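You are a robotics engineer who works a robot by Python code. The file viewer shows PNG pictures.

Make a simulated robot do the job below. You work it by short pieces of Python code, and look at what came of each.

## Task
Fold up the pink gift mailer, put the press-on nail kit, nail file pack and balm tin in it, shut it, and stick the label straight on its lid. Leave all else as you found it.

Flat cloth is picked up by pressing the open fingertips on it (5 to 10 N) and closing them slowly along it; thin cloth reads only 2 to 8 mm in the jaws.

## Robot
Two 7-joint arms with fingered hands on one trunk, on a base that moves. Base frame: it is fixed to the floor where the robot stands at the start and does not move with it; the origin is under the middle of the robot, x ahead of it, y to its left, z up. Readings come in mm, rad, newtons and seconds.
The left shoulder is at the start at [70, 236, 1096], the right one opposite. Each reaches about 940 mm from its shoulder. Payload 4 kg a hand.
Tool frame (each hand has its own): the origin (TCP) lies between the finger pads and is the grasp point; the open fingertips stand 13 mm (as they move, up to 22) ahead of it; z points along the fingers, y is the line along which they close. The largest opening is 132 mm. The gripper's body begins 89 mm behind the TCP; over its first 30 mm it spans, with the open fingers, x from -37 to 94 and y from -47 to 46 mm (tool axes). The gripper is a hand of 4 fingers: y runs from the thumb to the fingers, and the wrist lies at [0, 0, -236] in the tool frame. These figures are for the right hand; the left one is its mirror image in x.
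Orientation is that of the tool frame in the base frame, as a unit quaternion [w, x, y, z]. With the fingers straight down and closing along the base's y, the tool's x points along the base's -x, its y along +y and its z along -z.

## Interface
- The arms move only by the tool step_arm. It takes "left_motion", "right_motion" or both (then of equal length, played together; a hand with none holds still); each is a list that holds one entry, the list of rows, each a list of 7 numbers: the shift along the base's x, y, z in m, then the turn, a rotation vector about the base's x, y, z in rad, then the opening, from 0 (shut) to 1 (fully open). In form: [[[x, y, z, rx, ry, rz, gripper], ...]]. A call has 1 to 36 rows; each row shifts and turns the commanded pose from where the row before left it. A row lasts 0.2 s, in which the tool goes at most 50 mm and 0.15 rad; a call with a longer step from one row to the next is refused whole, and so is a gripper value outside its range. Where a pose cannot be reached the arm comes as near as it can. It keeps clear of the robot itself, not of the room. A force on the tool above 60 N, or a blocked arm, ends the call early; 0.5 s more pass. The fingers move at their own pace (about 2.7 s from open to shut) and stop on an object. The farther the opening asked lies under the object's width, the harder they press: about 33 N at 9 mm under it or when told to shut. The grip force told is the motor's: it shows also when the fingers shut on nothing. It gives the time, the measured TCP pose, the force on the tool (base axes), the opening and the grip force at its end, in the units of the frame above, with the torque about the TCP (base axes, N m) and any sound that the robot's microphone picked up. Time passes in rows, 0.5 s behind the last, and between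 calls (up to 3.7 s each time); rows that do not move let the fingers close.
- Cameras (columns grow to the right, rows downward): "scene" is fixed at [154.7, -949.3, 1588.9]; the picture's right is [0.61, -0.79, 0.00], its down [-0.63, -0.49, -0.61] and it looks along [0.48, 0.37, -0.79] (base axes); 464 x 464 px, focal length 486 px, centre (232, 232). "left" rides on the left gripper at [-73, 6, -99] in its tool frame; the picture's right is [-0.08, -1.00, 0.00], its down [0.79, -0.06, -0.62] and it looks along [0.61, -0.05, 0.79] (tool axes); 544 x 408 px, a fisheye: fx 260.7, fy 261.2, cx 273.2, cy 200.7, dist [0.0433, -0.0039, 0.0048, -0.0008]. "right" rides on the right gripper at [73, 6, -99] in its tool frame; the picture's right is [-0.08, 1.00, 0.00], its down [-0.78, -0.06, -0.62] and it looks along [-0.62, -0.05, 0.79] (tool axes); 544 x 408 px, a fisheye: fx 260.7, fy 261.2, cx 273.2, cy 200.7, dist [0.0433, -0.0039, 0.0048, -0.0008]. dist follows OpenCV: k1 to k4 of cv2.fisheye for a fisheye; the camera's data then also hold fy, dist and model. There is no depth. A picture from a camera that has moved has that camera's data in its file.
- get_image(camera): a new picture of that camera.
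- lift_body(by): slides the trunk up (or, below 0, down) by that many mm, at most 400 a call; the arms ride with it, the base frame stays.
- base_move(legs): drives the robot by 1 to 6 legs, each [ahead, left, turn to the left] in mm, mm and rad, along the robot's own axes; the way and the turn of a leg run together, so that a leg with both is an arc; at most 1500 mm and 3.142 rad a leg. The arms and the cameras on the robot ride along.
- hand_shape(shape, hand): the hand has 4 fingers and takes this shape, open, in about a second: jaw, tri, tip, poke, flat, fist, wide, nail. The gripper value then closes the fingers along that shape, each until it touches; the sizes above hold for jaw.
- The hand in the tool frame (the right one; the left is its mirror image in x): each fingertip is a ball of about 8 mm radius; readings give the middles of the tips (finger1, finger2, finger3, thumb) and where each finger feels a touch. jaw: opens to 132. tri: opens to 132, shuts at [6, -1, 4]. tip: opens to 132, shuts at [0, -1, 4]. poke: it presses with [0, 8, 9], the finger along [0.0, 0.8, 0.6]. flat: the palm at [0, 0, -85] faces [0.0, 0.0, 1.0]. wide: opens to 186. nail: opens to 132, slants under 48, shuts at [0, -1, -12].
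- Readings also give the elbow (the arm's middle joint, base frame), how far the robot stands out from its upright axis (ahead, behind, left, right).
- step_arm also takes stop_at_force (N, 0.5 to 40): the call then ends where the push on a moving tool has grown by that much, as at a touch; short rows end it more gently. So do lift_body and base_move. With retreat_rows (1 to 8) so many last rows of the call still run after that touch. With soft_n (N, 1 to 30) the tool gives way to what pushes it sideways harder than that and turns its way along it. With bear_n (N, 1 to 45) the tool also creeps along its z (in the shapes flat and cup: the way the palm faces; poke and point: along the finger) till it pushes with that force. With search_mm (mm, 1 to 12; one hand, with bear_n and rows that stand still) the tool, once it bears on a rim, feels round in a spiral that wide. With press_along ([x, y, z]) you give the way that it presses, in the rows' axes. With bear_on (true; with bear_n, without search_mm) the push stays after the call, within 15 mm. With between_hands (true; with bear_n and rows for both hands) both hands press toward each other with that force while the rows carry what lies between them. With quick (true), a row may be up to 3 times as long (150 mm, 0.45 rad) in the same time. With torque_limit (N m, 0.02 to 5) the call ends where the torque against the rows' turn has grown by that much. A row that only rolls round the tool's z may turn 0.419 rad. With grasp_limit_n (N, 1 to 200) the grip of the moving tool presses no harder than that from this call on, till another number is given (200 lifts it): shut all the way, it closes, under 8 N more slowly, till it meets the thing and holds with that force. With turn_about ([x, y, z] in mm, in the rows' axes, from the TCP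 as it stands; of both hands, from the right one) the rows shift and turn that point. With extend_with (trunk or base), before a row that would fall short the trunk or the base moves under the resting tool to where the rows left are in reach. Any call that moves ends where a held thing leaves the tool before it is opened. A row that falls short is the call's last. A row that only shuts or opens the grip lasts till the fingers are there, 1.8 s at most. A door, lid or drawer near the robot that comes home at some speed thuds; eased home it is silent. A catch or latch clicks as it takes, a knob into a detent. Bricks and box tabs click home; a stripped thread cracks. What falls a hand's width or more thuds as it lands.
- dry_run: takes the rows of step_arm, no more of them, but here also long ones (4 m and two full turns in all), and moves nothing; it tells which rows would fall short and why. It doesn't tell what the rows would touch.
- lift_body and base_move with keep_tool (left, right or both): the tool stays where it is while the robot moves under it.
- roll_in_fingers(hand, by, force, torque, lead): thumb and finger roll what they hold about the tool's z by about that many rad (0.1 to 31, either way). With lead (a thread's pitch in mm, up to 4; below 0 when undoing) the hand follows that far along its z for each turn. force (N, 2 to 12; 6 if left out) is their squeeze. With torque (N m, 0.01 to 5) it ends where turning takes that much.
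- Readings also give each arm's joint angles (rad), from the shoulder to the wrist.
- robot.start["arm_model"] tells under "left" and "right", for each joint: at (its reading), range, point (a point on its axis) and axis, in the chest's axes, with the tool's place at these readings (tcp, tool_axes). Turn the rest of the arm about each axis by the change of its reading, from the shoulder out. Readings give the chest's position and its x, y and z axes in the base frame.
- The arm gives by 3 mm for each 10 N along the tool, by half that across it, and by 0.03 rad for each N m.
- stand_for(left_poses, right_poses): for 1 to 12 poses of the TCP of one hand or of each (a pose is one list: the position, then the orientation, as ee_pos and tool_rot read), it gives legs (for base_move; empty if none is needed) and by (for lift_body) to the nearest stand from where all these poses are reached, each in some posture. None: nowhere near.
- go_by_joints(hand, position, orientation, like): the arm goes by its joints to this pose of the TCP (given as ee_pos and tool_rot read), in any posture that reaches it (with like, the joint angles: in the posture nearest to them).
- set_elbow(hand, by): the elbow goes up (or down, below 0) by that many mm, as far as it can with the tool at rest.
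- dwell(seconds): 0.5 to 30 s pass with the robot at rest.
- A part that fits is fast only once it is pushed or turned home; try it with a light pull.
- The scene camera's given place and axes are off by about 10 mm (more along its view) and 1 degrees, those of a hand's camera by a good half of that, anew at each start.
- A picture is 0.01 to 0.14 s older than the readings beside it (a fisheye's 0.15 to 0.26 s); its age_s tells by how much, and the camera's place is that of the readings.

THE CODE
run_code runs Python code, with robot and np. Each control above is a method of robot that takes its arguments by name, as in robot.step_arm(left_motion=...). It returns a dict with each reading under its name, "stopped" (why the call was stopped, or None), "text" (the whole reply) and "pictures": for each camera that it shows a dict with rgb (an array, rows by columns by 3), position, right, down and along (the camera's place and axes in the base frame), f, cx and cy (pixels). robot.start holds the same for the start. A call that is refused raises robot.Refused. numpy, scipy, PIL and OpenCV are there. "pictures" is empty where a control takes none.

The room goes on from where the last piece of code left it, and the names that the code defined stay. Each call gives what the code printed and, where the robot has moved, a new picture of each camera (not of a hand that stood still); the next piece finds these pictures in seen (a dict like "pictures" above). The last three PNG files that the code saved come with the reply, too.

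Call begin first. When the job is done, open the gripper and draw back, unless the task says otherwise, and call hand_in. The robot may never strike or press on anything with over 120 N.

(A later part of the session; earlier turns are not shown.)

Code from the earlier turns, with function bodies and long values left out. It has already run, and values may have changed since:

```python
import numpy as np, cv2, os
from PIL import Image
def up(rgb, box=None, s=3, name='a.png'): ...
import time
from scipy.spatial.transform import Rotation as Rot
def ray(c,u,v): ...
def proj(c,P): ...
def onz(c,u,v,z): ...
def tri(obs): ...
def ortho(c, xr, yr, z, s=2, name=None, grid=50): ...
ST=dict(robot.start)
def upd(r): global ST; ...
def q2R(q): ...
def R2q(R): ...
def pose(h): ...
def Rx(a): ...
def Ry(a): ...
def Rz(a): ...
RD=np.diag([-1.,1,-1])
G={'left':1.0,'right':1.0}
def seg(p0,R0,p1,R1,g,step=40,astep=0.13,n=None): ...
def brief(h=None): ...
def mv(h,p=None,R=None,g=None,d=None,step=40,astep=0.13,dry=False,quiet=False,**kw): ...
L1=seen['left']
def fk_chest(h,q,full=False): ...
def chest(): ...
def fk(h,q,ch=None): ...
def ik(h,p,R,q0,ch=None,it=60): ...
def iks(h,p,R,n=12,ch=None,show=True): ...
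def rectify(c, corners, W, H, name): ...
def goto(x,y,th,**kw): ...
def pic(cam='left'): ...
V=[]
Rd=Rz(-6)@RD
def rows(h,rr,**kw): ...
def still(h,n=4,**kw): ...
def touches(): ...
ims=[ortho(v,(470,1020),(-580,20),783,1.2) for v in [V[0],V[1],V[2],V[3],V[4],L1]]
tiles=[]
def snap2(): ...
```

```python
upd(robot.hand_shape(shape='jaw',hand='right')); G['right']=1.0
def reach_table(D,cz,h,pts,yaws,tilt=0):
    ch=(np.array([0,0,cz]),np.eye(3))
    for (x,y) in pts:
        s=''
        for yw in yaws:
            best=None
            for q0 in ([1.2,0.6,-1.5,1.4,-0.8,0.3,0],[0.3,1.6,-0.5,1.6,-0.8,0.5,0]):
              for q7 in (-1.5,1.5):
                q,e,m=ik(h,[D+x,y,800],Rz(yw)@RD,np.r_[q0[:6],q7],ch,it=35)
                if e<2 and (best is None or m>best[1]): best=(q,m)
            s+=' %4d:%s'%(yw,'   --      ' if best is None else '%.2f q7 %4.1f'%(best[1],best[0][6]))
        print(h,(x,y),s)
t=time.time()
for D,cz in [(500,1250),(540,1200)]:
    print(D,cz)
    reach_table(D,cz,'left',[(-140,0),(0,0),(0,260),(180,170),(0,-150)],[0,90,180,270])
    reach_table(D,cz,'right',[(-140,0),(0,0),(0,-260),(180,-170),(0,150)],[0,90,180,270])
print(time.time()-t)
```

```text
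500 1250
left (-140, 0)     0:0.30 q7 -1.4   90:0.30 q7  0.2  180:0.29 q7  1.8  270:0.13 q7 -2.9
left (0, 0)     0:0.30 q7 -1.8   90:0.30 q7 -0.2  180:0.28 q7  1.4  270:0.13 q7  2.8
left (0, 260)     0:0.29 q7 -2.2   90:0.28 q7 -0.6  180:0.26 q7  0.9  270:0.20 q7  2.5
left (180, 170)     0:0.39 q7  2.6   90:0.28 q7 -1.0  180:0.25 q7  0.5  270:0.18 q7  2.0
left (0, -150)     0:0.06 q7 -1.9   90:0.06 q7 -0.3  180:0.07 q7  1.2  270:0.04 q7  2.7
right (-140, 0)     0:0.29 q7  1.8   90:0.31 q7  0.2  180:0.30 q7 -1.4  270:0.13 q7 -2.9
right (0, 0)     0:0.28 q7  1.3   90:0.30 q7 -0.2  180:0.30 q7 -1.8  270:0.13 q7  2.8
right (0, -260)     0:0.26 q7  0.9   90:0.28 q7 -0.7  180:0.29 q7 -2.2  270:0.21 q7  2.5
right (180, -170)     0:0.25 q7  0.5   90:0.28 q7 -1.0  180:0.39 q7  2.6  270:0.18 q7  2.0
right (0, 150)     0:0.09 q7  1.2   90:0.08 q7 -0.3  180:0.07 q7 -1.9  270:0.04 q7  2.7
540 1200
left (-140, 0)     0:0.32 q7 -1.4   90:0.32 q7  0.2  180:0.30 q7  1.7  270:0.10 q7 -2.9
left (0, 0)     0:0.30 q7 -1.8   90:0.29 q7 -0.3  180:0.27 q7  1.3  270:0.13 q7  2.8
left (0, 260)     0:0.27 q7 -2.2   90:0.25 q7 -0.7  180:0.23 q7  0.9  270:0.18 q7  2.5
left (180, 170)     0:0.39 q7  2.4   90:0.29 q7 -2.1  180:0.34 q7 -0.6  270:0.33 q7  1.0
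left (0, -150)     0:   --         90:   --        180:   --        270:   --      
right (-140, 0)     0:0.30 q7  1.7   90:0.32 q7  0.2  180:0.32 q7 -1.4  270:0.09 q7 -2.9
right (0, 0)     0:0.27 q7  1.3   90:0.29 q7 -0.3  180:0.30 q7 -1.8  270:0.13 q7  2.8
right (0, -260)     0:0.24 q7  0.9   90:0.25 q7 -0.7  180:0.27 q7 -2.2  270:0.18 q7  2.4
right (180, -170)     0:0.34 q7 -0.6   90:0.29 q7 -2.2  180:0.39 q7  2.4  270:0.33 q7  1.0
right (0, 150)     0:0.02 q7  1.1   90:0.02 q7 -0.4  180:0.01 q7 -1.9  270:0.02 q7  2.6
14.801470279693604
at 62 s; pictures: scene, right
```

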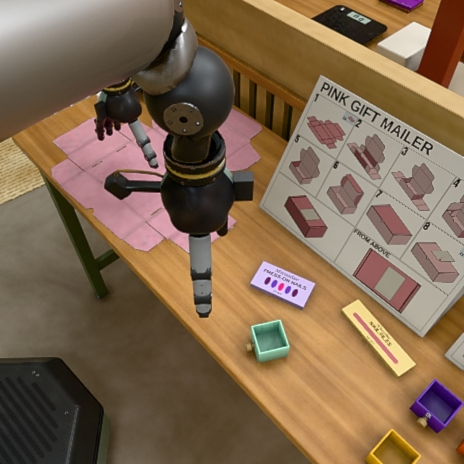

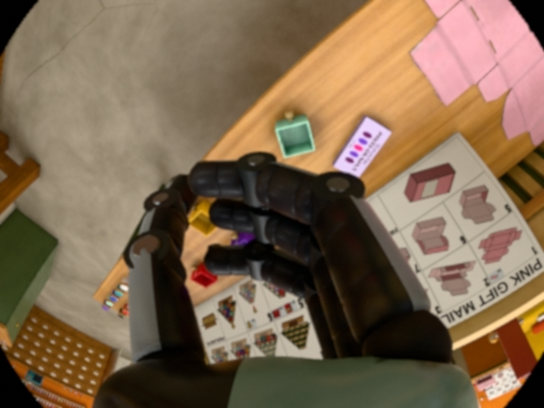

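```python
print(ST['right_width'],ST['right_fingertips'])
still('right',1); print(ST['right_width'])
mv('left',[560,-200,1000],Rd)
mv('right',[420,-560,1050],Rz(-6)@RD)
upd(robot.lift_body(by=-43))
goto(135,-233,-0.101); brief()
print(ST['left_joint angles'],ST['right_joint angles'],ST['chest position'])
```

```text
131.8 [[22.5, 61.3, 9.6], [0.0, 52.0, 11.6], [-23.2, 53.5, 11.5], [0.4, -73.1, 5.3]]
130.9
left [ 561.4 -200.5 1000.8] z [-0.  0. -1.] y [0.1  0.99 0.  ] F [-1.0, 0.0, 0.6] w 131.8 gf 0.1
right [ 419.7 -560.3 1049.3] z [ 0.01  0.   -1.  ] y [0.1  0.99 0.  ] F [1.3, -0.4, 0.7] w 131.3 gf 0.1
base [136.3, -235.7, -0.099] None
left [ 671.5 -212.9  956.8] z [-0. -0. -1.] y [ 0.09  1.   -0.  ] F [-0.9, -0.3, -0.6] w 131.8 gf 0.0
right [ 534.6 -573.9 1006.3] z [ 0.  0. -1.] y [0.09 1.   0.  ] F [1.3, -0.9, -0.5] w 131.3 gf 0.0
[1.923, 0.319, -1.998, 1.705, -1.215, 0.29, -1.766] [-0.555, 2.353, 0.475, 2.232, -0.974, 0.356, 1.171] [143.6, -236.0, 1249.9]
at 69 s; pictures: scene, right, left
```

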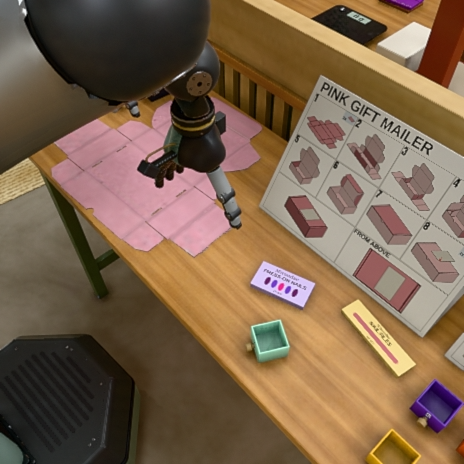

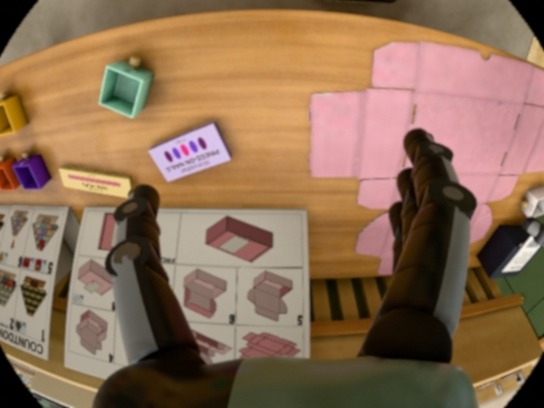

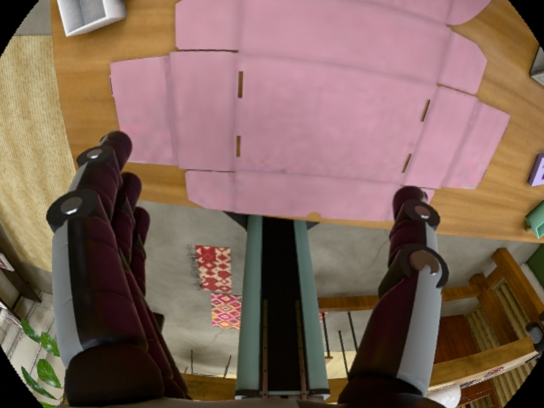

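```python
BO=np.array([632.,-283.,783.]); BYAW=-5.8
def bp(x,y,z): return BO+Rz(BYAW)@np.array([x,y,z],float)
def bv(x,y,z): return Rz(BYAW)@np.array([x,y,z],float)
def tob(p): return (Rz(BYAW).T@(np.asarray(p,float)-BO))
def bR(yaw,M=np.eye(3)): return Rz(BYAW)@M@Rz(yaw)@RD
def picp(cam):
    r=robot.get_image(camera=cam); p=dict(r['pictures'][cam]); p['cam']=cam; return p
CL=[];CR=[]
for (x,y,z,yw,M) in [(20,10,110,0,np.eye(3)),(20,40,130,50,np.eye(3)),(0,60,130,100,np.eye(3)),(-20,30,130,150,np.eye(3)),(-20,0,110,180,np.eye(3)),(0,40,170,90,Rx(-25))]:
    mv('left',bp(x,y,z),bR(yw,M),quiet=True); still('left',2); CL.append(picp('left'))
mv('left',bp(-60,260,170),bR(90))
for (x,y,z,yw,M) in [(-20,-10,110,0,np.eye(3)),(-20,-30,130,40,np.eye(3)),(0,-60,130,80,np.eye(3)),(20,-40,130,130,np.eye(3)),(20,-10,110,170,np.eye(3)),(0,-40,170,90,Rx(25))]:
    mv('right',bp(x,y,z),bR(yw,M),quiet=True); still('right',2); CR.append(picp('right'))
mv('right',bp(-60,-260,170),bR(90))
print(ST['left_joint angles'],ST['right_joint angles'])
ims=[ortho(v,(520,760),(-440,-130),783,1.5,grid=0) for v in CL+CR]
Image.fromarray(np.vstack([np.hstack(ims[i:i+3]) for i in (0,3,6,9)])).save('a.png')
```

```text
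left [598.5 -19.2 953.6] z [ 0.01 -0.   -1.  ] y [-0.99  0.1  -0.01] F [0.2, -0.3, -0.2] w 131.8 gf 0.2
right [ 547.5 -539.6  954. ] z [-0.    0.01 -1.  ] y [-1.   0.1  0. ] F [0.7, 0.9, 0.2] w 131.3 gf 0.1
[2.135, 0.874, -2.232, 2.183, -1.194, 0.164, -0.353] [-0.873, 2.344, 0.71, 2.183, -1.042, 0.206, -0.339]
at 98 s; pictures: scene, right, left, a.png
```

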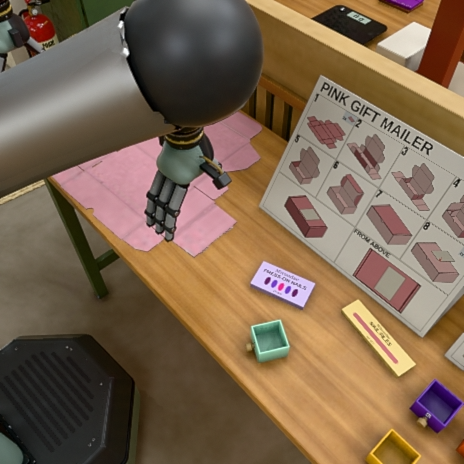

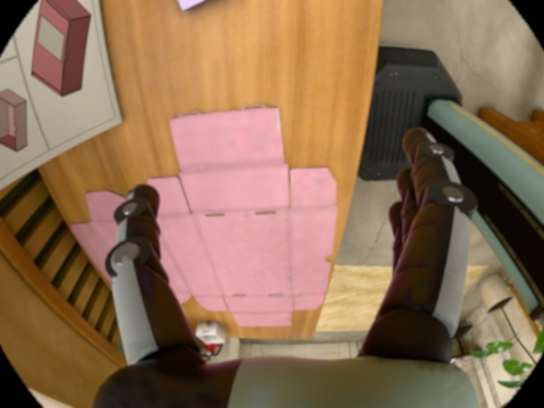

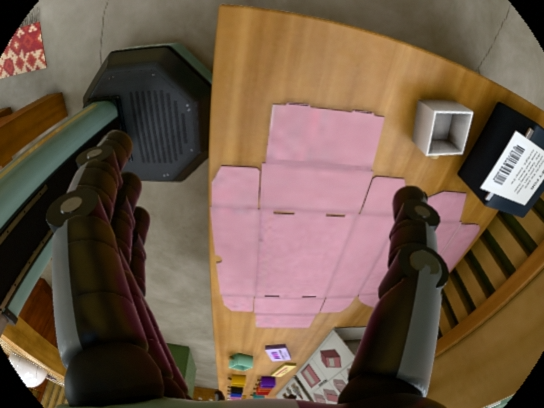

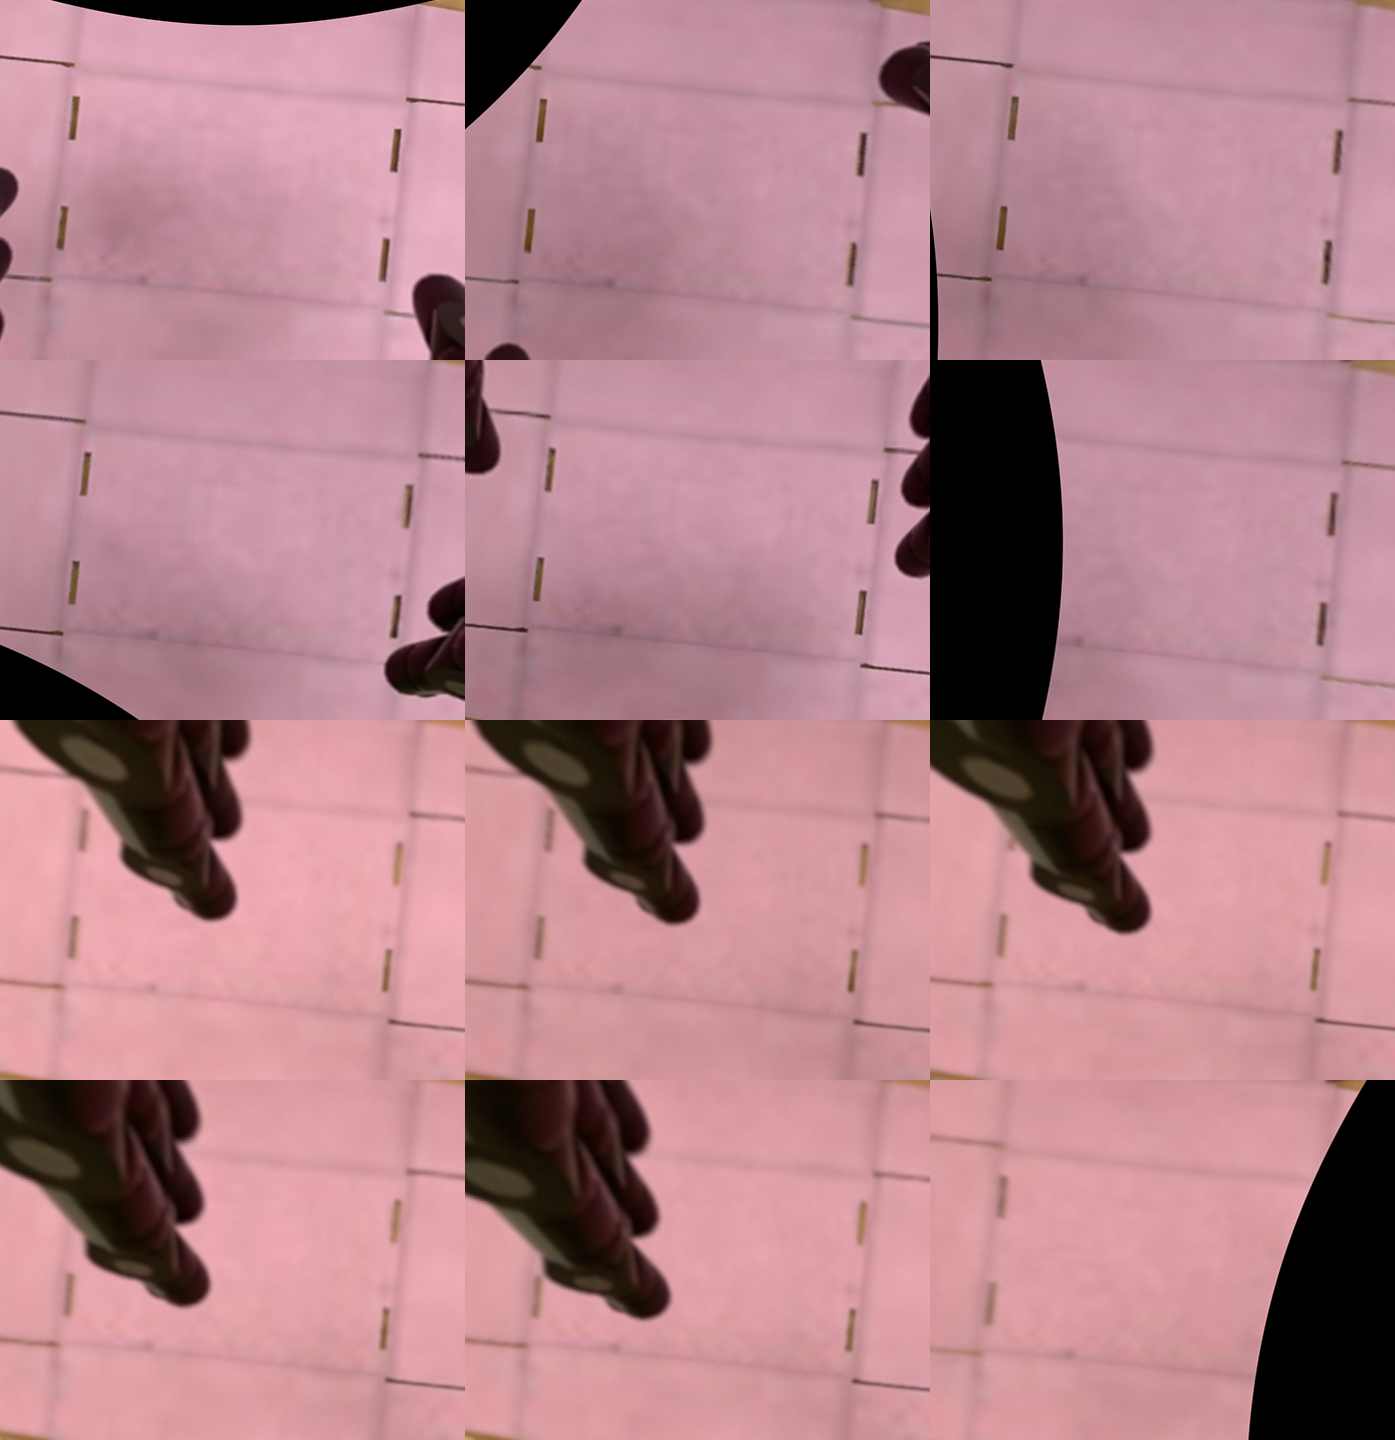

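```python
KEYS=('out of reach','touch','sound','heard','click','thud','blocked','short by','slip','left the','bump','gave way')
def notes(r):
    for l in r['text'].split('\n'):
        if any(k in l for k in KEYS) and not l.startswith('stopped in'): print('  !',l[:300])
def upd(r):
    for k in [k for k in ST if 'touch' in k or 'mean' in k]: ST.pop(k)
    for k,v in r.items():
        if k!='pictures': ST[k]=v
    notes(r); return r
pp=bp(-120,-250,280)
mv('right',pp,bR(90))
o=iks('right',pp,bR(90))
q,e,m=ik('right',pp,bR(90),ST['left_joint angles']); print(q.round(2),e,m)
r=upd(robot.go_by_joints(hand='right',position=list(map(float,pp)),orientation=R2q(bR(90)),like=list(map(float,q))))
brief('right'); print(ST['right_joint angles'])
```

```text
right [ 487.5 -516.7 1064.7] z [-0.   -0.01 -1.  ] y [-0.99  0.1   0.  ] F [0.1, 0.2, 0.9] w 131.3 gf 0.1
   [-0.45  2.35  0.67  2.39 -1.07  0.5  -0.19] margin 0.12 elbow [ 293. -718. 1471.]
   [ 2.38  0.96 -2.05  2.38 -1.39  0.45 -0.22] margin 0.07 elbow [ 321. -755. 1401.]
[ 2.38  0.96 -2.05  2.38 -1.39  0.45 -0.22] 2.262785676930335e-13 0.07235646319732258
right [ 488.  -518.2 1063.1] z [ 0.  0. -1.] y [-1.   0.1 -0. ] F [-0.5, 0.8, -0.3] w 131.3 gf 0.0
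[2.33, 0.974, -1.97, 2.395, -1.433, 0.45, -0.204]
at 106 s; pictures: scene, right
```

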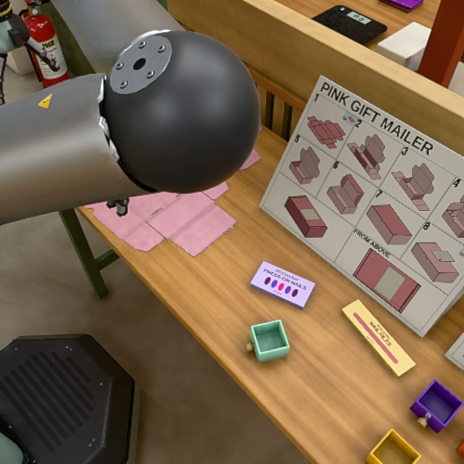

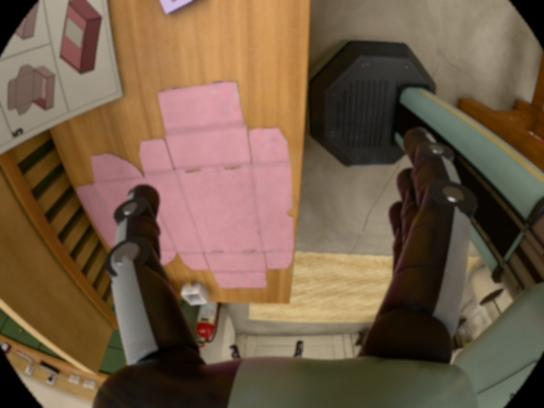

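```python
CR=[]
for (x,y,z,yw,M) in [(0,-60,130,80,np.eye(3)),(-20,-30,130,30,np.eye(3)),(-20,-10,110,0,np.eye(3)),(0,-40,170,90,Rx(25)),(20,-40,130,130,np.eye(3)),(20,-10,110,170,np.eye(3))]:
    mv('right',bp(x,y,z),bR(yw,M),quiet=True); still('right',2); CR.append(picp('right'))
mv('right',bp(-60,-260,170),bR(90))
print(ST['right_joint angles'])
ims=[ortho(v,(520,760),(-440,-130),783,1.5,grid=0) for v in CR]
Image.fromarray(np.vstack([np.hstack(ims[i:i+3]) for i in (0,3)])).save('a.png')
```

```text
right [ 544.7 -534.3  952.8] z [-0. -0. -1.] y [-0.99  0.1   0.  ] F [0.3, -0.1, 0.7] w 131.3 gf 0.0
[2.114, 0.878, -2.203, 2.185, -1.218, 0.162, -0.34]
at 125 s; pictures: scene, right, a.png
```

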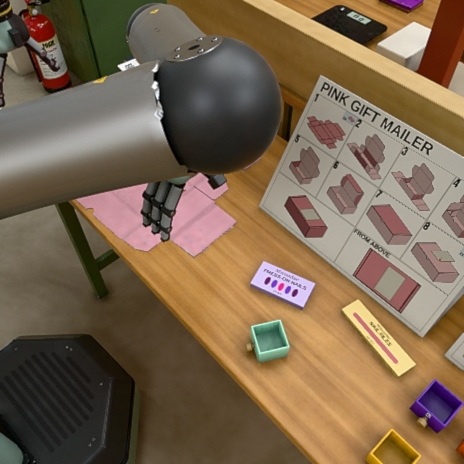

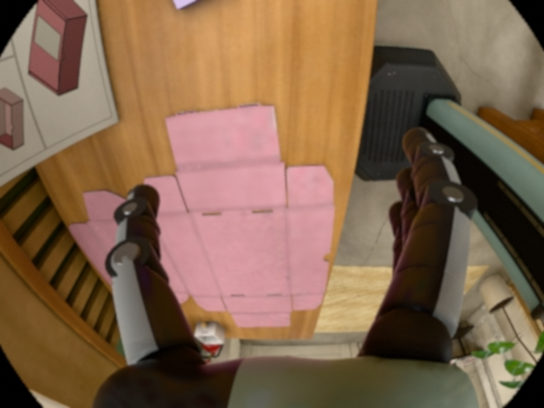

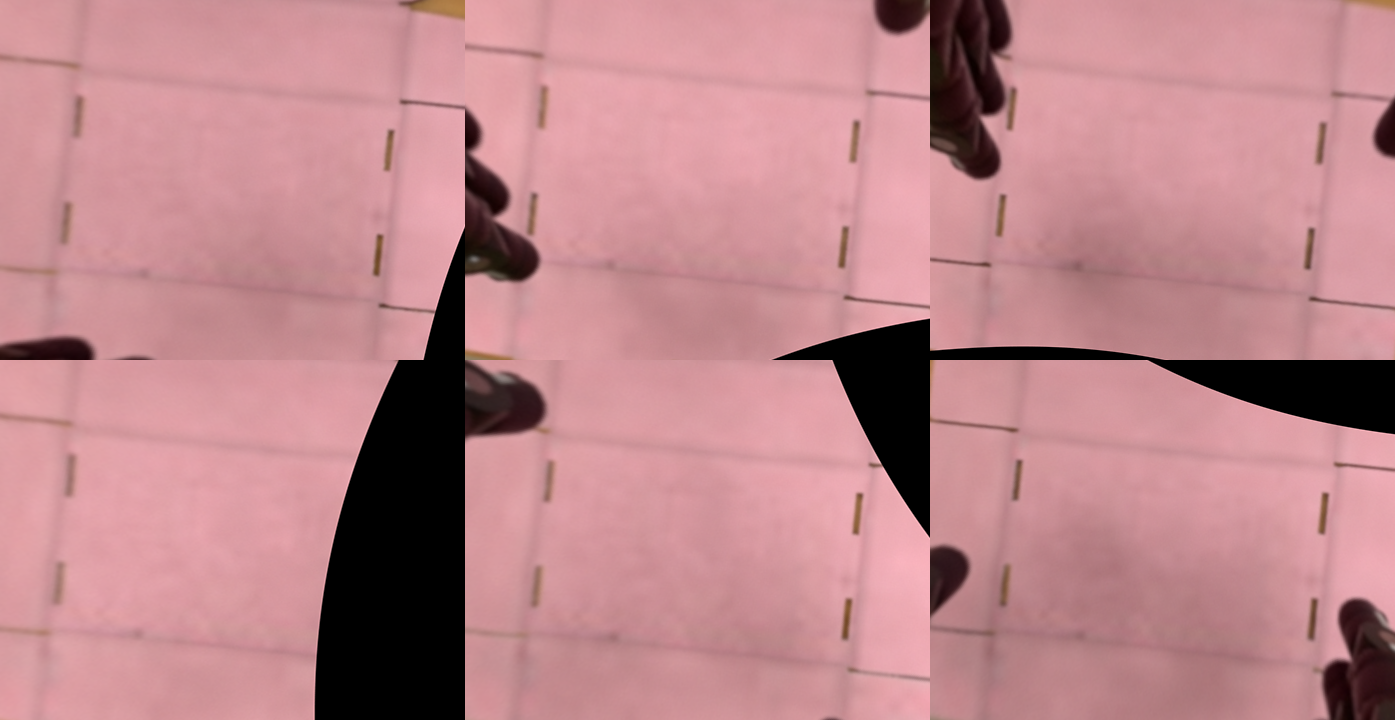

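```python
from scipy import ndimage as ndi
from scipy.optimize import least_squares
def slots(v):
    s=2; im=ortho(v,(520,760),(-440,-130),783,s,grid=0).astype(float)
    b=im[...,2]; bg=ndi.median_filter(b,25); d=(bg-b)/np.maximum(bg,1)
    lab,n=ndi.label((d>0.15)&(bg>90)); out={}
    nom={0:(682,-180),1:(609,-172),2:(660,-392),3:(587,-385)}
    for i in range(1,n+1):
        r,c=np.nonzero(lab==i)
        if len(r)<120: continue
        h=(r.max()-r.min())/s; w=(c.max()-c.min())/s
        if not(25<h<33 and w<12): continue
        x=760-(r.mean())/s; y=-130-c.mean()/s
        for k,p in nom.items():
            if np.hypot(x-p[0],y-p[1])<18: out[k]=proj(v,[x,y,783])
    return out
def corr(c,t):
    c=dict(c); M=np.stack([c['right'],c['down'],c['along']],1)
    c['position']=c['position']+M@t[:3]; M=M@Rot.from_rotvec(t[3:6]).as_matrix()
    c['right'],c['down'],c['along']=M.T; return c
OB=[(0,v,slots(v)) for v in CL]+[(1,v,slots(v)) for v in CR]
print([list(o[2]) for o in OB])
def res(p,show=False):
    ox,oy,yaw,a,b,z=p[12:18]; e=[]
    P={k:np.array([ox,oy,z])+Rz(yaw)@np.array([sx*a,sy*b,0]) for k,(sx,sy) in {0:(1,1),1:(-1,1),2:(1,-1),3:(-1,-1)}.items()}
    for h,v,o in OB:
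        c=corr(v,p[6*h:6*h+6]); ee=[proj(c,P[k])-uv for k,uv in o.items()]
        if show: print(h,np.round(ee,1).tolist())
        e+=list(np.ravel(ee))
    return np.r_[e,p[0:3]/5,p[3:6]/0.012,p[6:9]/5,p[9:12]/0.012,(z-783)/0.5]
s=least_squares(res,np.r_[np.zeros(12),634,-282,-5.8,36,106,783],loss='soft_l1')
print(s.x.round(3)); res(s.x,True)
CAL={'left':s.x[:6],'right':s.x[6:12]}
```

```text
[[0, 2, 1, 3], [0, 2, 1, 3], [0, 2, 1, 3], [0, 2, 1, 3], [0, 2, 1, 3], [2, 3], [0, 2, 1, 3], [0, 2, 1, 3], [0, 2, 1, 3], [0], [0, 2, 1, 3], [0, 2, 1, 3]]
[ 1.87700e+00 -2.88400e+00  1.08200e+00 -1.00000e-03  8.00000e-03
  3.00000e-03 -8.47000e-01  7.66000e-01 -8.86500e+00  7.00000e-03
 -3.00000e-03 -7.00000e-03  6.37185e+02 -2.85404e+02 -5.86200e+00
  3.63930e+01  1.06812e+02  7.82962e+02]
0 [[-2.0, -0.8], [-0.9, -0.6], [-1.6, -0.5], [-0.9, -0.3]]
0 [[0.9, 0.3], [1.0, 0.2], [0.8, 0.3], [0.8, -0.1]]
0 [[-0.3, 0.1], [-0.1, -0.7], [-0.0, 0.1], [0.0, -0.8]]
0 [[0.0, 0.3], [-0.4, 0.2], [-0.1, 0.1], [-0.4, 0.7]]
0 [[0.3, 0.2], [0.4, -0.1], [0.3, 0.3], [0.0, 0.1]]
0 [[0.6, 0.4], [0.3, 0.2]]
1 [[0.4, -0.1], [-0.6, -0.2], [-0.1, -0.1], [-0.3, -0.1]]
1 [[0.2, -1.4], [0.4, -2.1], [0.6, -1.7], [0.5, -2.0]]
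1 [[-0.5, 0.4], [-0.4, -0.1], [-0.5, 0.1], [-0.5, 0.1]]
1 [[0.6, -0.2]]
1 [[-0.7, 0.6], [-0.4, 0.7], [-0.3, 0.5], [-0.5, 0.8]]
1 [[0.2, 0.8], [1.0, 0.3], [0.3, 0.3], [0.8, 0.2]]
at 125 s; pictures: none, as the robot has not moved
```

```python
BO=np.array([637.2,-285.4,783.]); BYAW=-5.86
def pic(cam='left'):
    p=dict(robot.get_image(camera=cam)['pictures'][cam])
    return corr(p,CAL[cam]) if cam in CAL else p
def orthob(c,xr,yr,z=0,s=2,name=None,grid=20):
    c2=dict(c); c2['position']=tob(c['position'])
    for k in('right','down','along'): c2[k]=Rz(BYAW).T@c[k]
    return ortho(c2,xr,yr,z,s,name,grid)
a=corr(CL[2],CAL['left']); orthob(a,(-150,170),(-30,280),0,3.5,'a.png')
a=pic('left'); orthob(a,(-150,170),(-30,280),0,3.5,'b.png')
a=corr(V[1],CAL['left']); orthob(a,(40,360),(-200,200),0,3,'c.png');
```

```text
at 125 s; pictures: a.png, b.png, c.png
```

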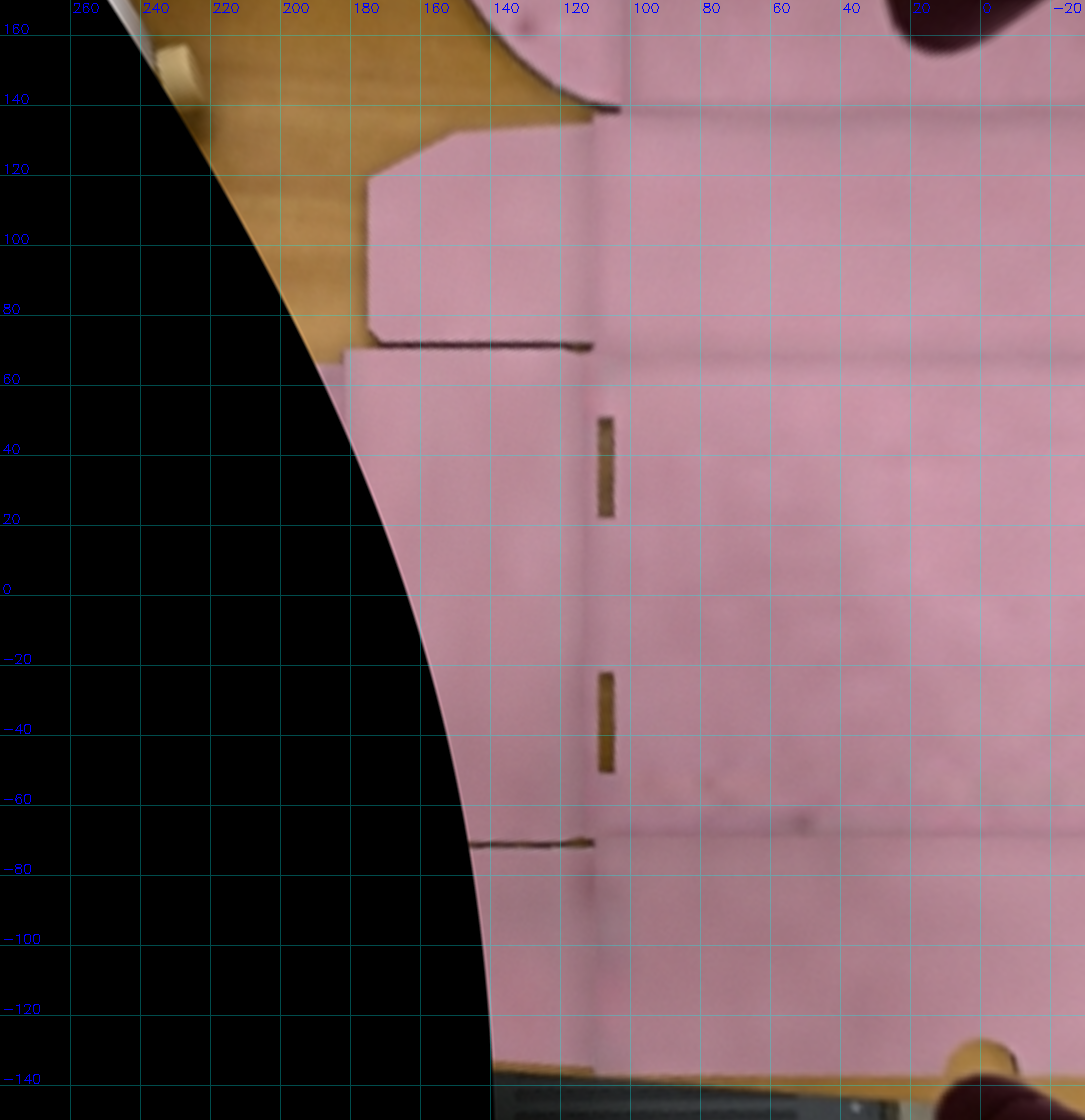

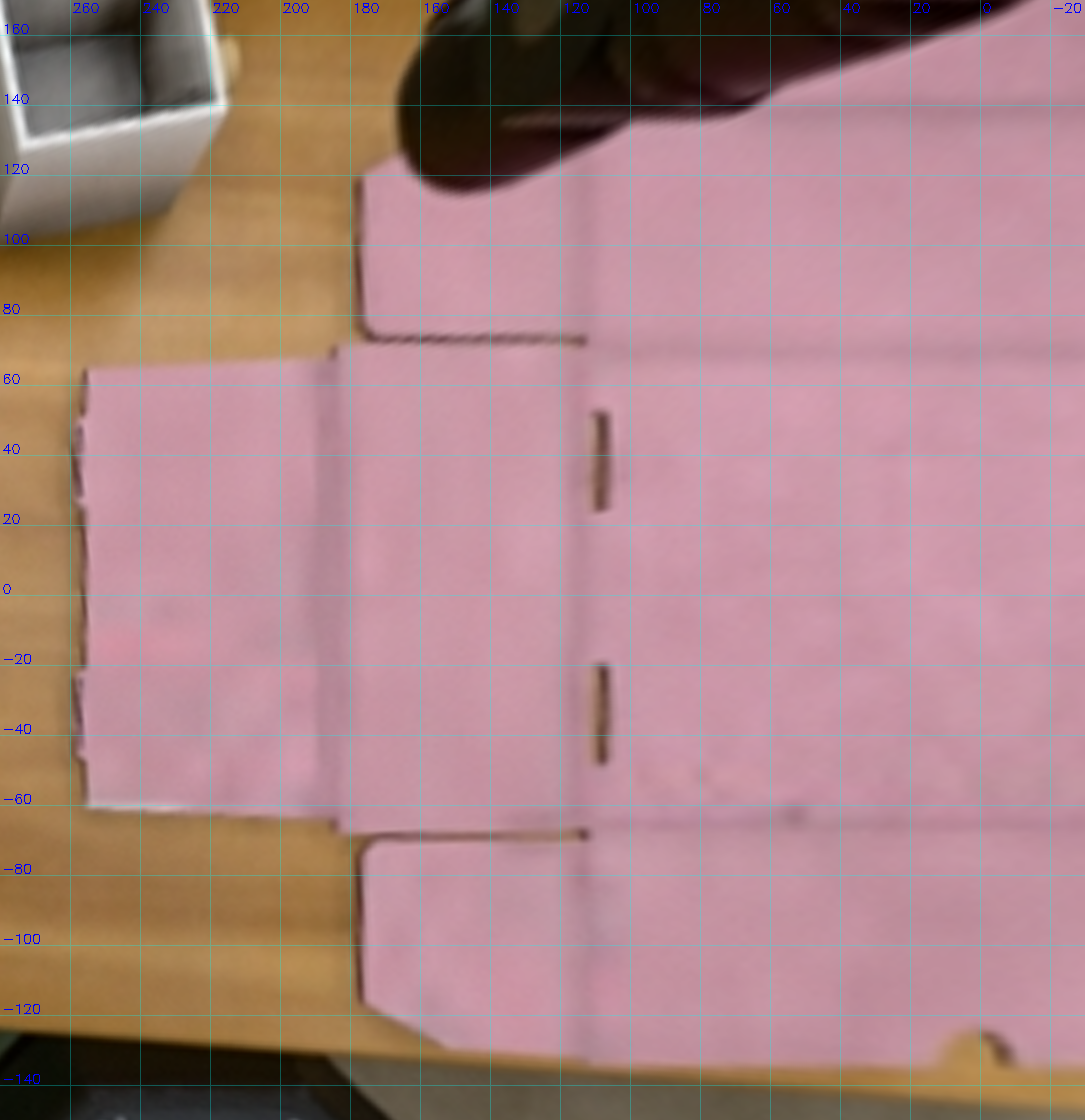

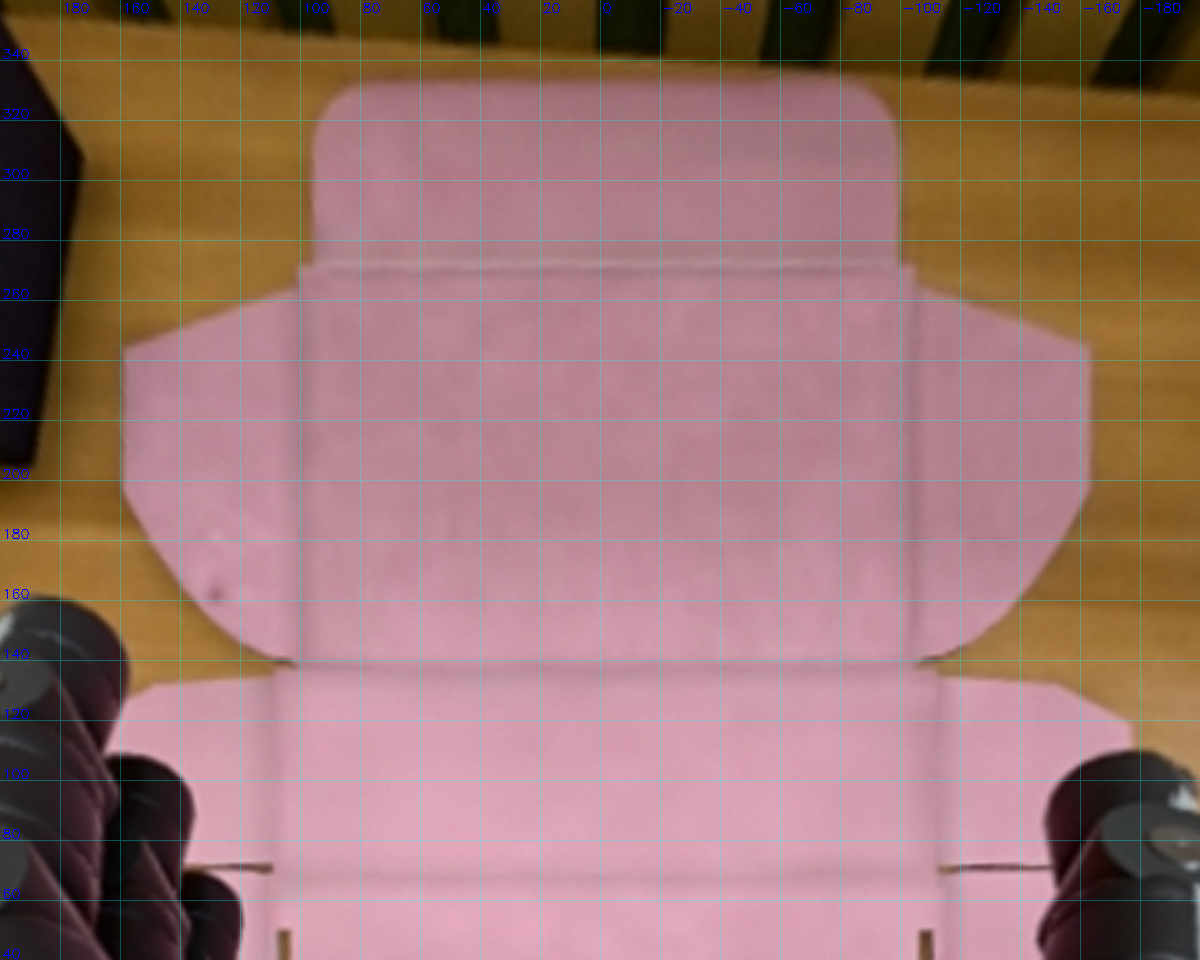

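```python
def shape(h,s,g=None):
    upd(robot.hand_shape(shape=s,hand=h)); G[h]=1.0
    if g is not None: G[h]=g; still(h,1)
def grip(h,g,**kw):
    G[h]=g; return still(h,1,**kw)
def tips(h):
    p,R=pose(h); return np.array([tob(p+R@np.array(t)) for t in ST[h+'_fingertips']]).round(1)
def bpos(h): return tob(pose(h)[0]).round(1)
def bF(h):
    f=ST.get(h+'_mean force',ST[h+'_force']); return (Rz(BYAW).T@np.array(f)).round(1)
def bb(h): print(h,'box',bpos(h),'F',bF(h),'w',ST[h+'_width'],'gf',ST[h+'_gripper_force'],'| stop:',(ST['stopped'] or '')[:70])
def bm(h,x,y,z,R=None,**kw):
    r=mv(h,bp(x,y,z),R,quiet=True,**kw); bb(h); return r
def bd(h,x,y,z,**kw):
    r=mv(h,d=bv(x,y,z),quiet=True,**kw); bb(h); return r
def hold(h,n=7,along=(0,0,-1),k=5):
    r=rows(h,[[0,0,0,0,0,0,G[h]]]*k,bear_n=n,bear_on=True,press_along=list(map(float,along))); bb(h); return r
grip('left',0.4)
bm('left',40,70,60,bR(90))
bd('left',0,0,-55,step=5,stop_at_force=3)
hold('left',7); print(tips('left'))
shape('right','nail',0.3)
Rn=bR(90,Ry(-5))   # thumb (far side) raised
bm('right',-128,-85,40,Rn); print(tips('right'))
```

```text
left box [41.3 67.7 56.5] F [ 0.   0.9 -0.1] w 52.9 gf 0.1 | stop: 
left box [39.7 67.1 15.1] F [ 0.8 -0.5 -0.5] w 52.9 gf 0.0 | stop: stopped in row 11 (left hand): the force on the tool changed by as muc
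  ! left_touch: [[-21.4, 35.4, 15.1], [0.7, 35.5, 14.2], [24.9, 34.6, 14.2], -]
left box [39.3 67.2 14.8] F [-0.3  0.   6.5] w 53.3 gf 0.1 | stop: 
[[ 5.1 90.1 10.6]
 [ 3.5 67.3  9.7]
 [ 4.9 44.6  9.4]
 [75.6 67.7 10.3]]
  ! left_touch: [[-21.7, 34.2, 14.7], [0.5, 35.5, 13.4], -, [1.7, -39.9, 13.8]]
  ! left_touch: [-, [1.6, 34.5, 15.1], -, [0.8, -40.3, 14.1]]
  ! left_touch: [[-22.1, 35.5, 15.0], [0.8, 35.0, 13.9], -, [0.9, -39.6, 14.2]]
right box [-128.3  -82.7   40.7] F [ 0.2 -0.7 -0.7] w 39.3 gf 0.0 | stop: 
[[-229.8 -106.    42.1]
 [-157.5  -83.1   49.4]
 [-232.   -60.    43. ]
 [ -98.9  -83.    54.7]]
at 139 s; pictures: scene, right, left
```

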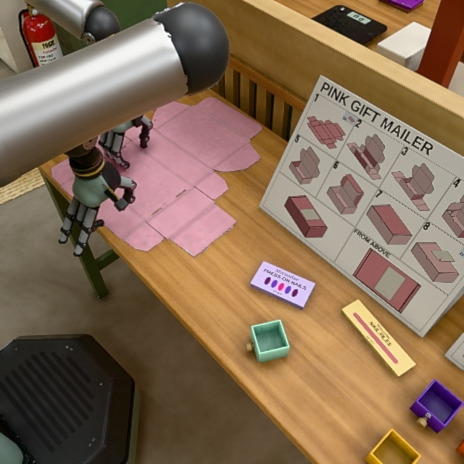

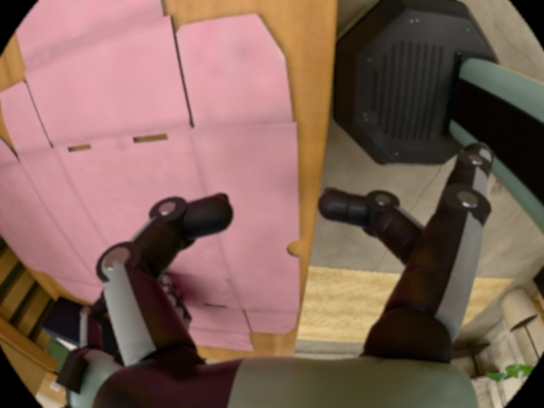

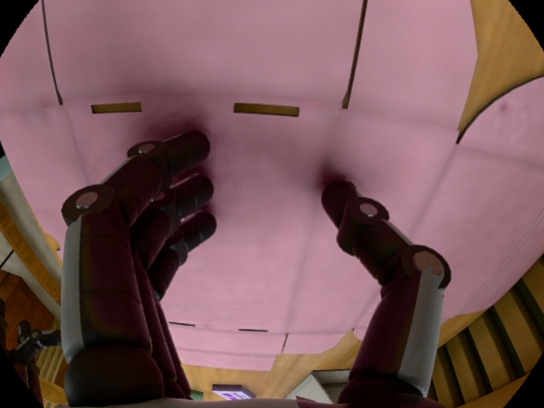

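```python
KEYS=('out of reach','sound','heard','click','thud','blocked','short by','slip','left the','bump','gave way')
bm('right',-122,-90,10,Rn)
bd('right',0,0,-20,step=2,stop_at_force=2); print(tips('right'), touches())
still('right',4); bb('right'); print(touches())
p=pic('right'); up(p['rgb'],(180,110,420,290),4,'a.png')
```

```text
right box [-120.4  -91.9   10.6] F [-0.6  0.5 -0.3] w 39.3 gf 0.1 | stop: 
right box [-121.   -92.5   -3.1] F [-0.2  0.2  1.4] w 39.8 gf 0.1 | stop: stopped in row 9 (right hand): the force on the tool changed by as muc
[[-222.5 -115.7   -1.9]
 [-150.1  -92.8    5.5]
 [-224.7  -69.7   -0.9]
 [ -91.6  -92.8   10.9]] {'left_touch': [None, [1.3, 34.6, 14.7], None, [1.0, -41.1, 14.7]]}
right box [-121.   -92.5   -3.1] F [ 0.  -0.   0.1] w 39.8 gf 0.0 | stop: 
{'left_touch': [[-22.0, 34.9, 14.1], [0.2, 35.7, 14.1], None, [1.5, -40.9, 13.8]], 'right_touch': [None, [1.4, 26.3, -3.3], None, None]}
at 143 s; pictures: scene, right, a.png
```

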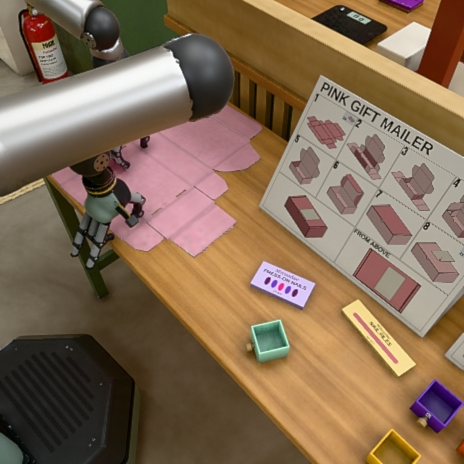

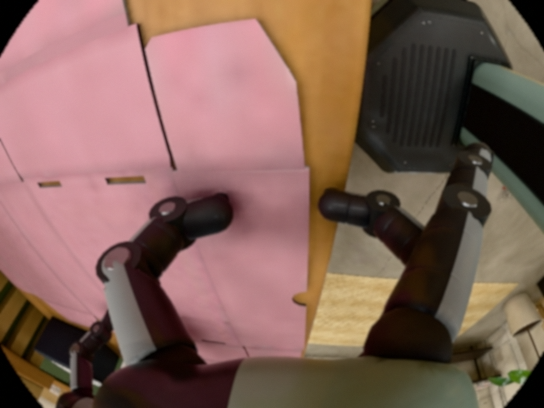

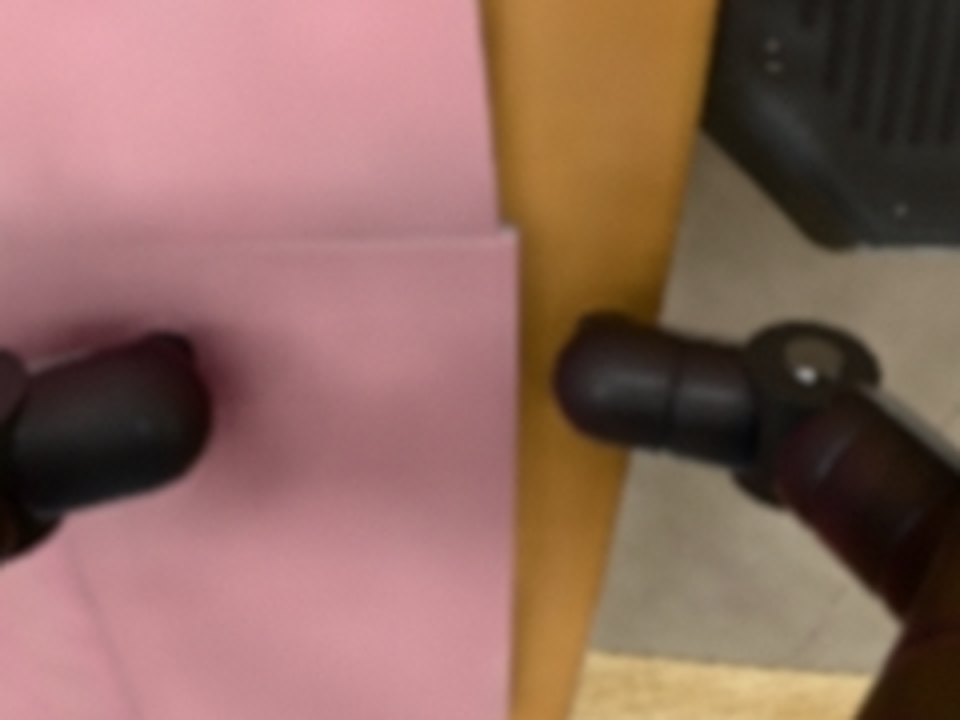

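```python
def brow(h,x,y,z,rv=(0,0,0)): return [*map(float,bv(x,y,z)/1000),*map(float,bv(*rv)),float(G[h])]
for i in range(6):
    r=rows('right',[brow('right',1.5,0,0)]*2+[brow('right',0,0,0)]*2,bear_n=3,press_along=[0,0,-1])
    print(bpos('right'),bF('right'),tips('right')[1],ST.get('right_touch'),r['stopped'])
p=pic('right'); up(p['rgb'],(180,110,420,290),4,'a.png')
```

```text
[-119.3  -91.9   -4.5] [-0.7 -0.   2.8] [-148.5  -92.2    4.2] [None, [0.9, 25.9, -3.2], None, None] None
[-116.3  -92.8   -4. ] [-1.9 -0.4  4.5] [-145.5  -93.2    4.7] [None, [0.8, 25.8, -3.4], None, None] None
[-113.5  -92.7   -3.8] [-2.6 -0.1  3.9] [-142.9  -93.4    3.7] [None, [0.0, 24.2, -2.8], None, None] None
[-111.7  -93.3   -3.4] [-3.5 -1.   3.2] [-141.4  -94.1    5.2] [None, [0.5, 24.2, -5.1], None, None] None
[-107.4  -93.    -4.2] [-3.7 -1.4  3. ] [-137.1  -93.9    4.5] [None, [-0.1, 24.1, -4.2], None, None] None
[-106.4  -93.8   -3.4] [-4.3 -0.8  3.8] [-134.6  -93.5    5.4] [None, [-1.2, 24.1, -4.0], None, None] None
at 150 s; pictures: scene, right, a.png
```

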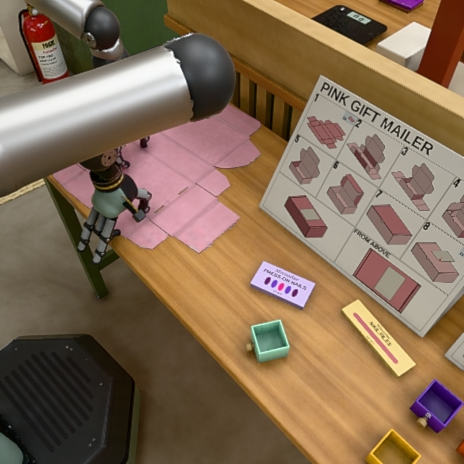

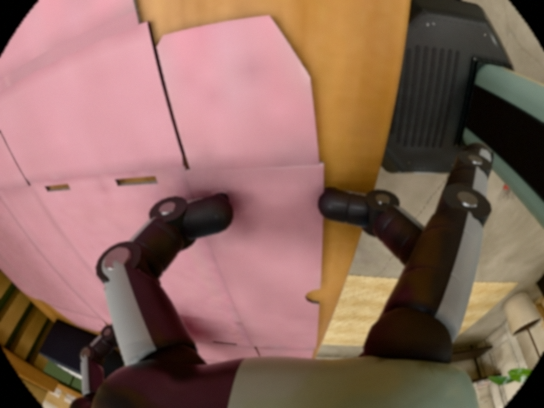

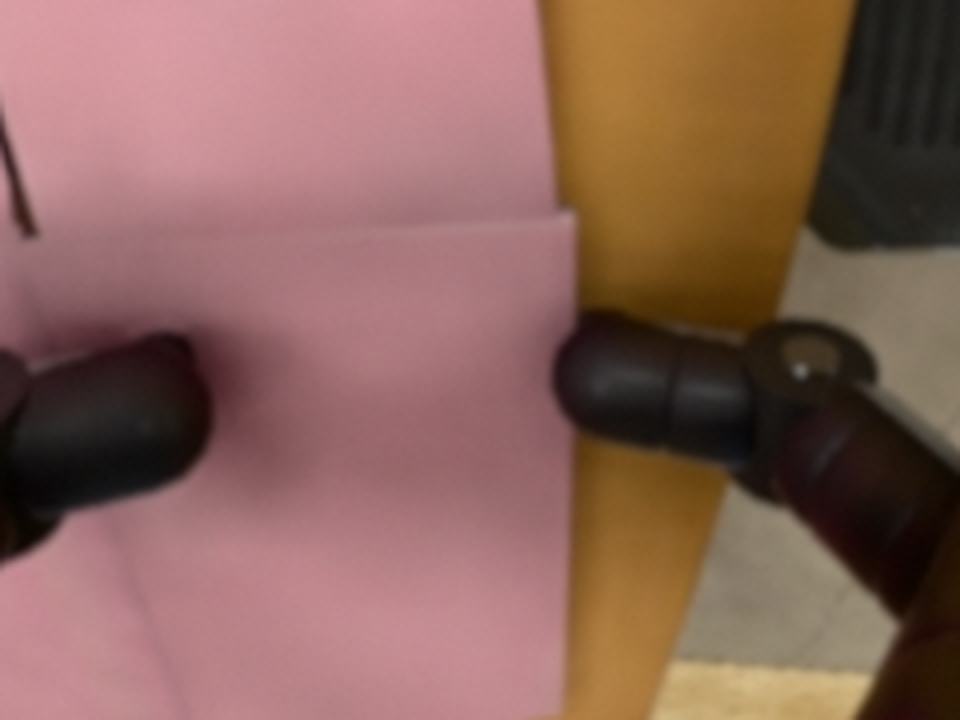

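```python
r=rows('right',[brow('right',0.3,0,3)]*3+[brow('right',0.8,0,3)]*2+[brow('right',0,0,0)]*3)
print(bpos('right'),bF('right'),tips('right')[1],ST.get('right_touch'),r['stopped'])
p=pic('right'); up(p['rgb'],(180,110,420,290),4,'a.png')
p=pic('left'); up(p['rgb'],None,2,'b.png')
```

```text
[-101.2  -93.4   11.9] [-0.1  0.1  0.2] [-130.3  -93.3   21. ] None None
at 152 s; pictures: scene, right, a.png, b.png
```

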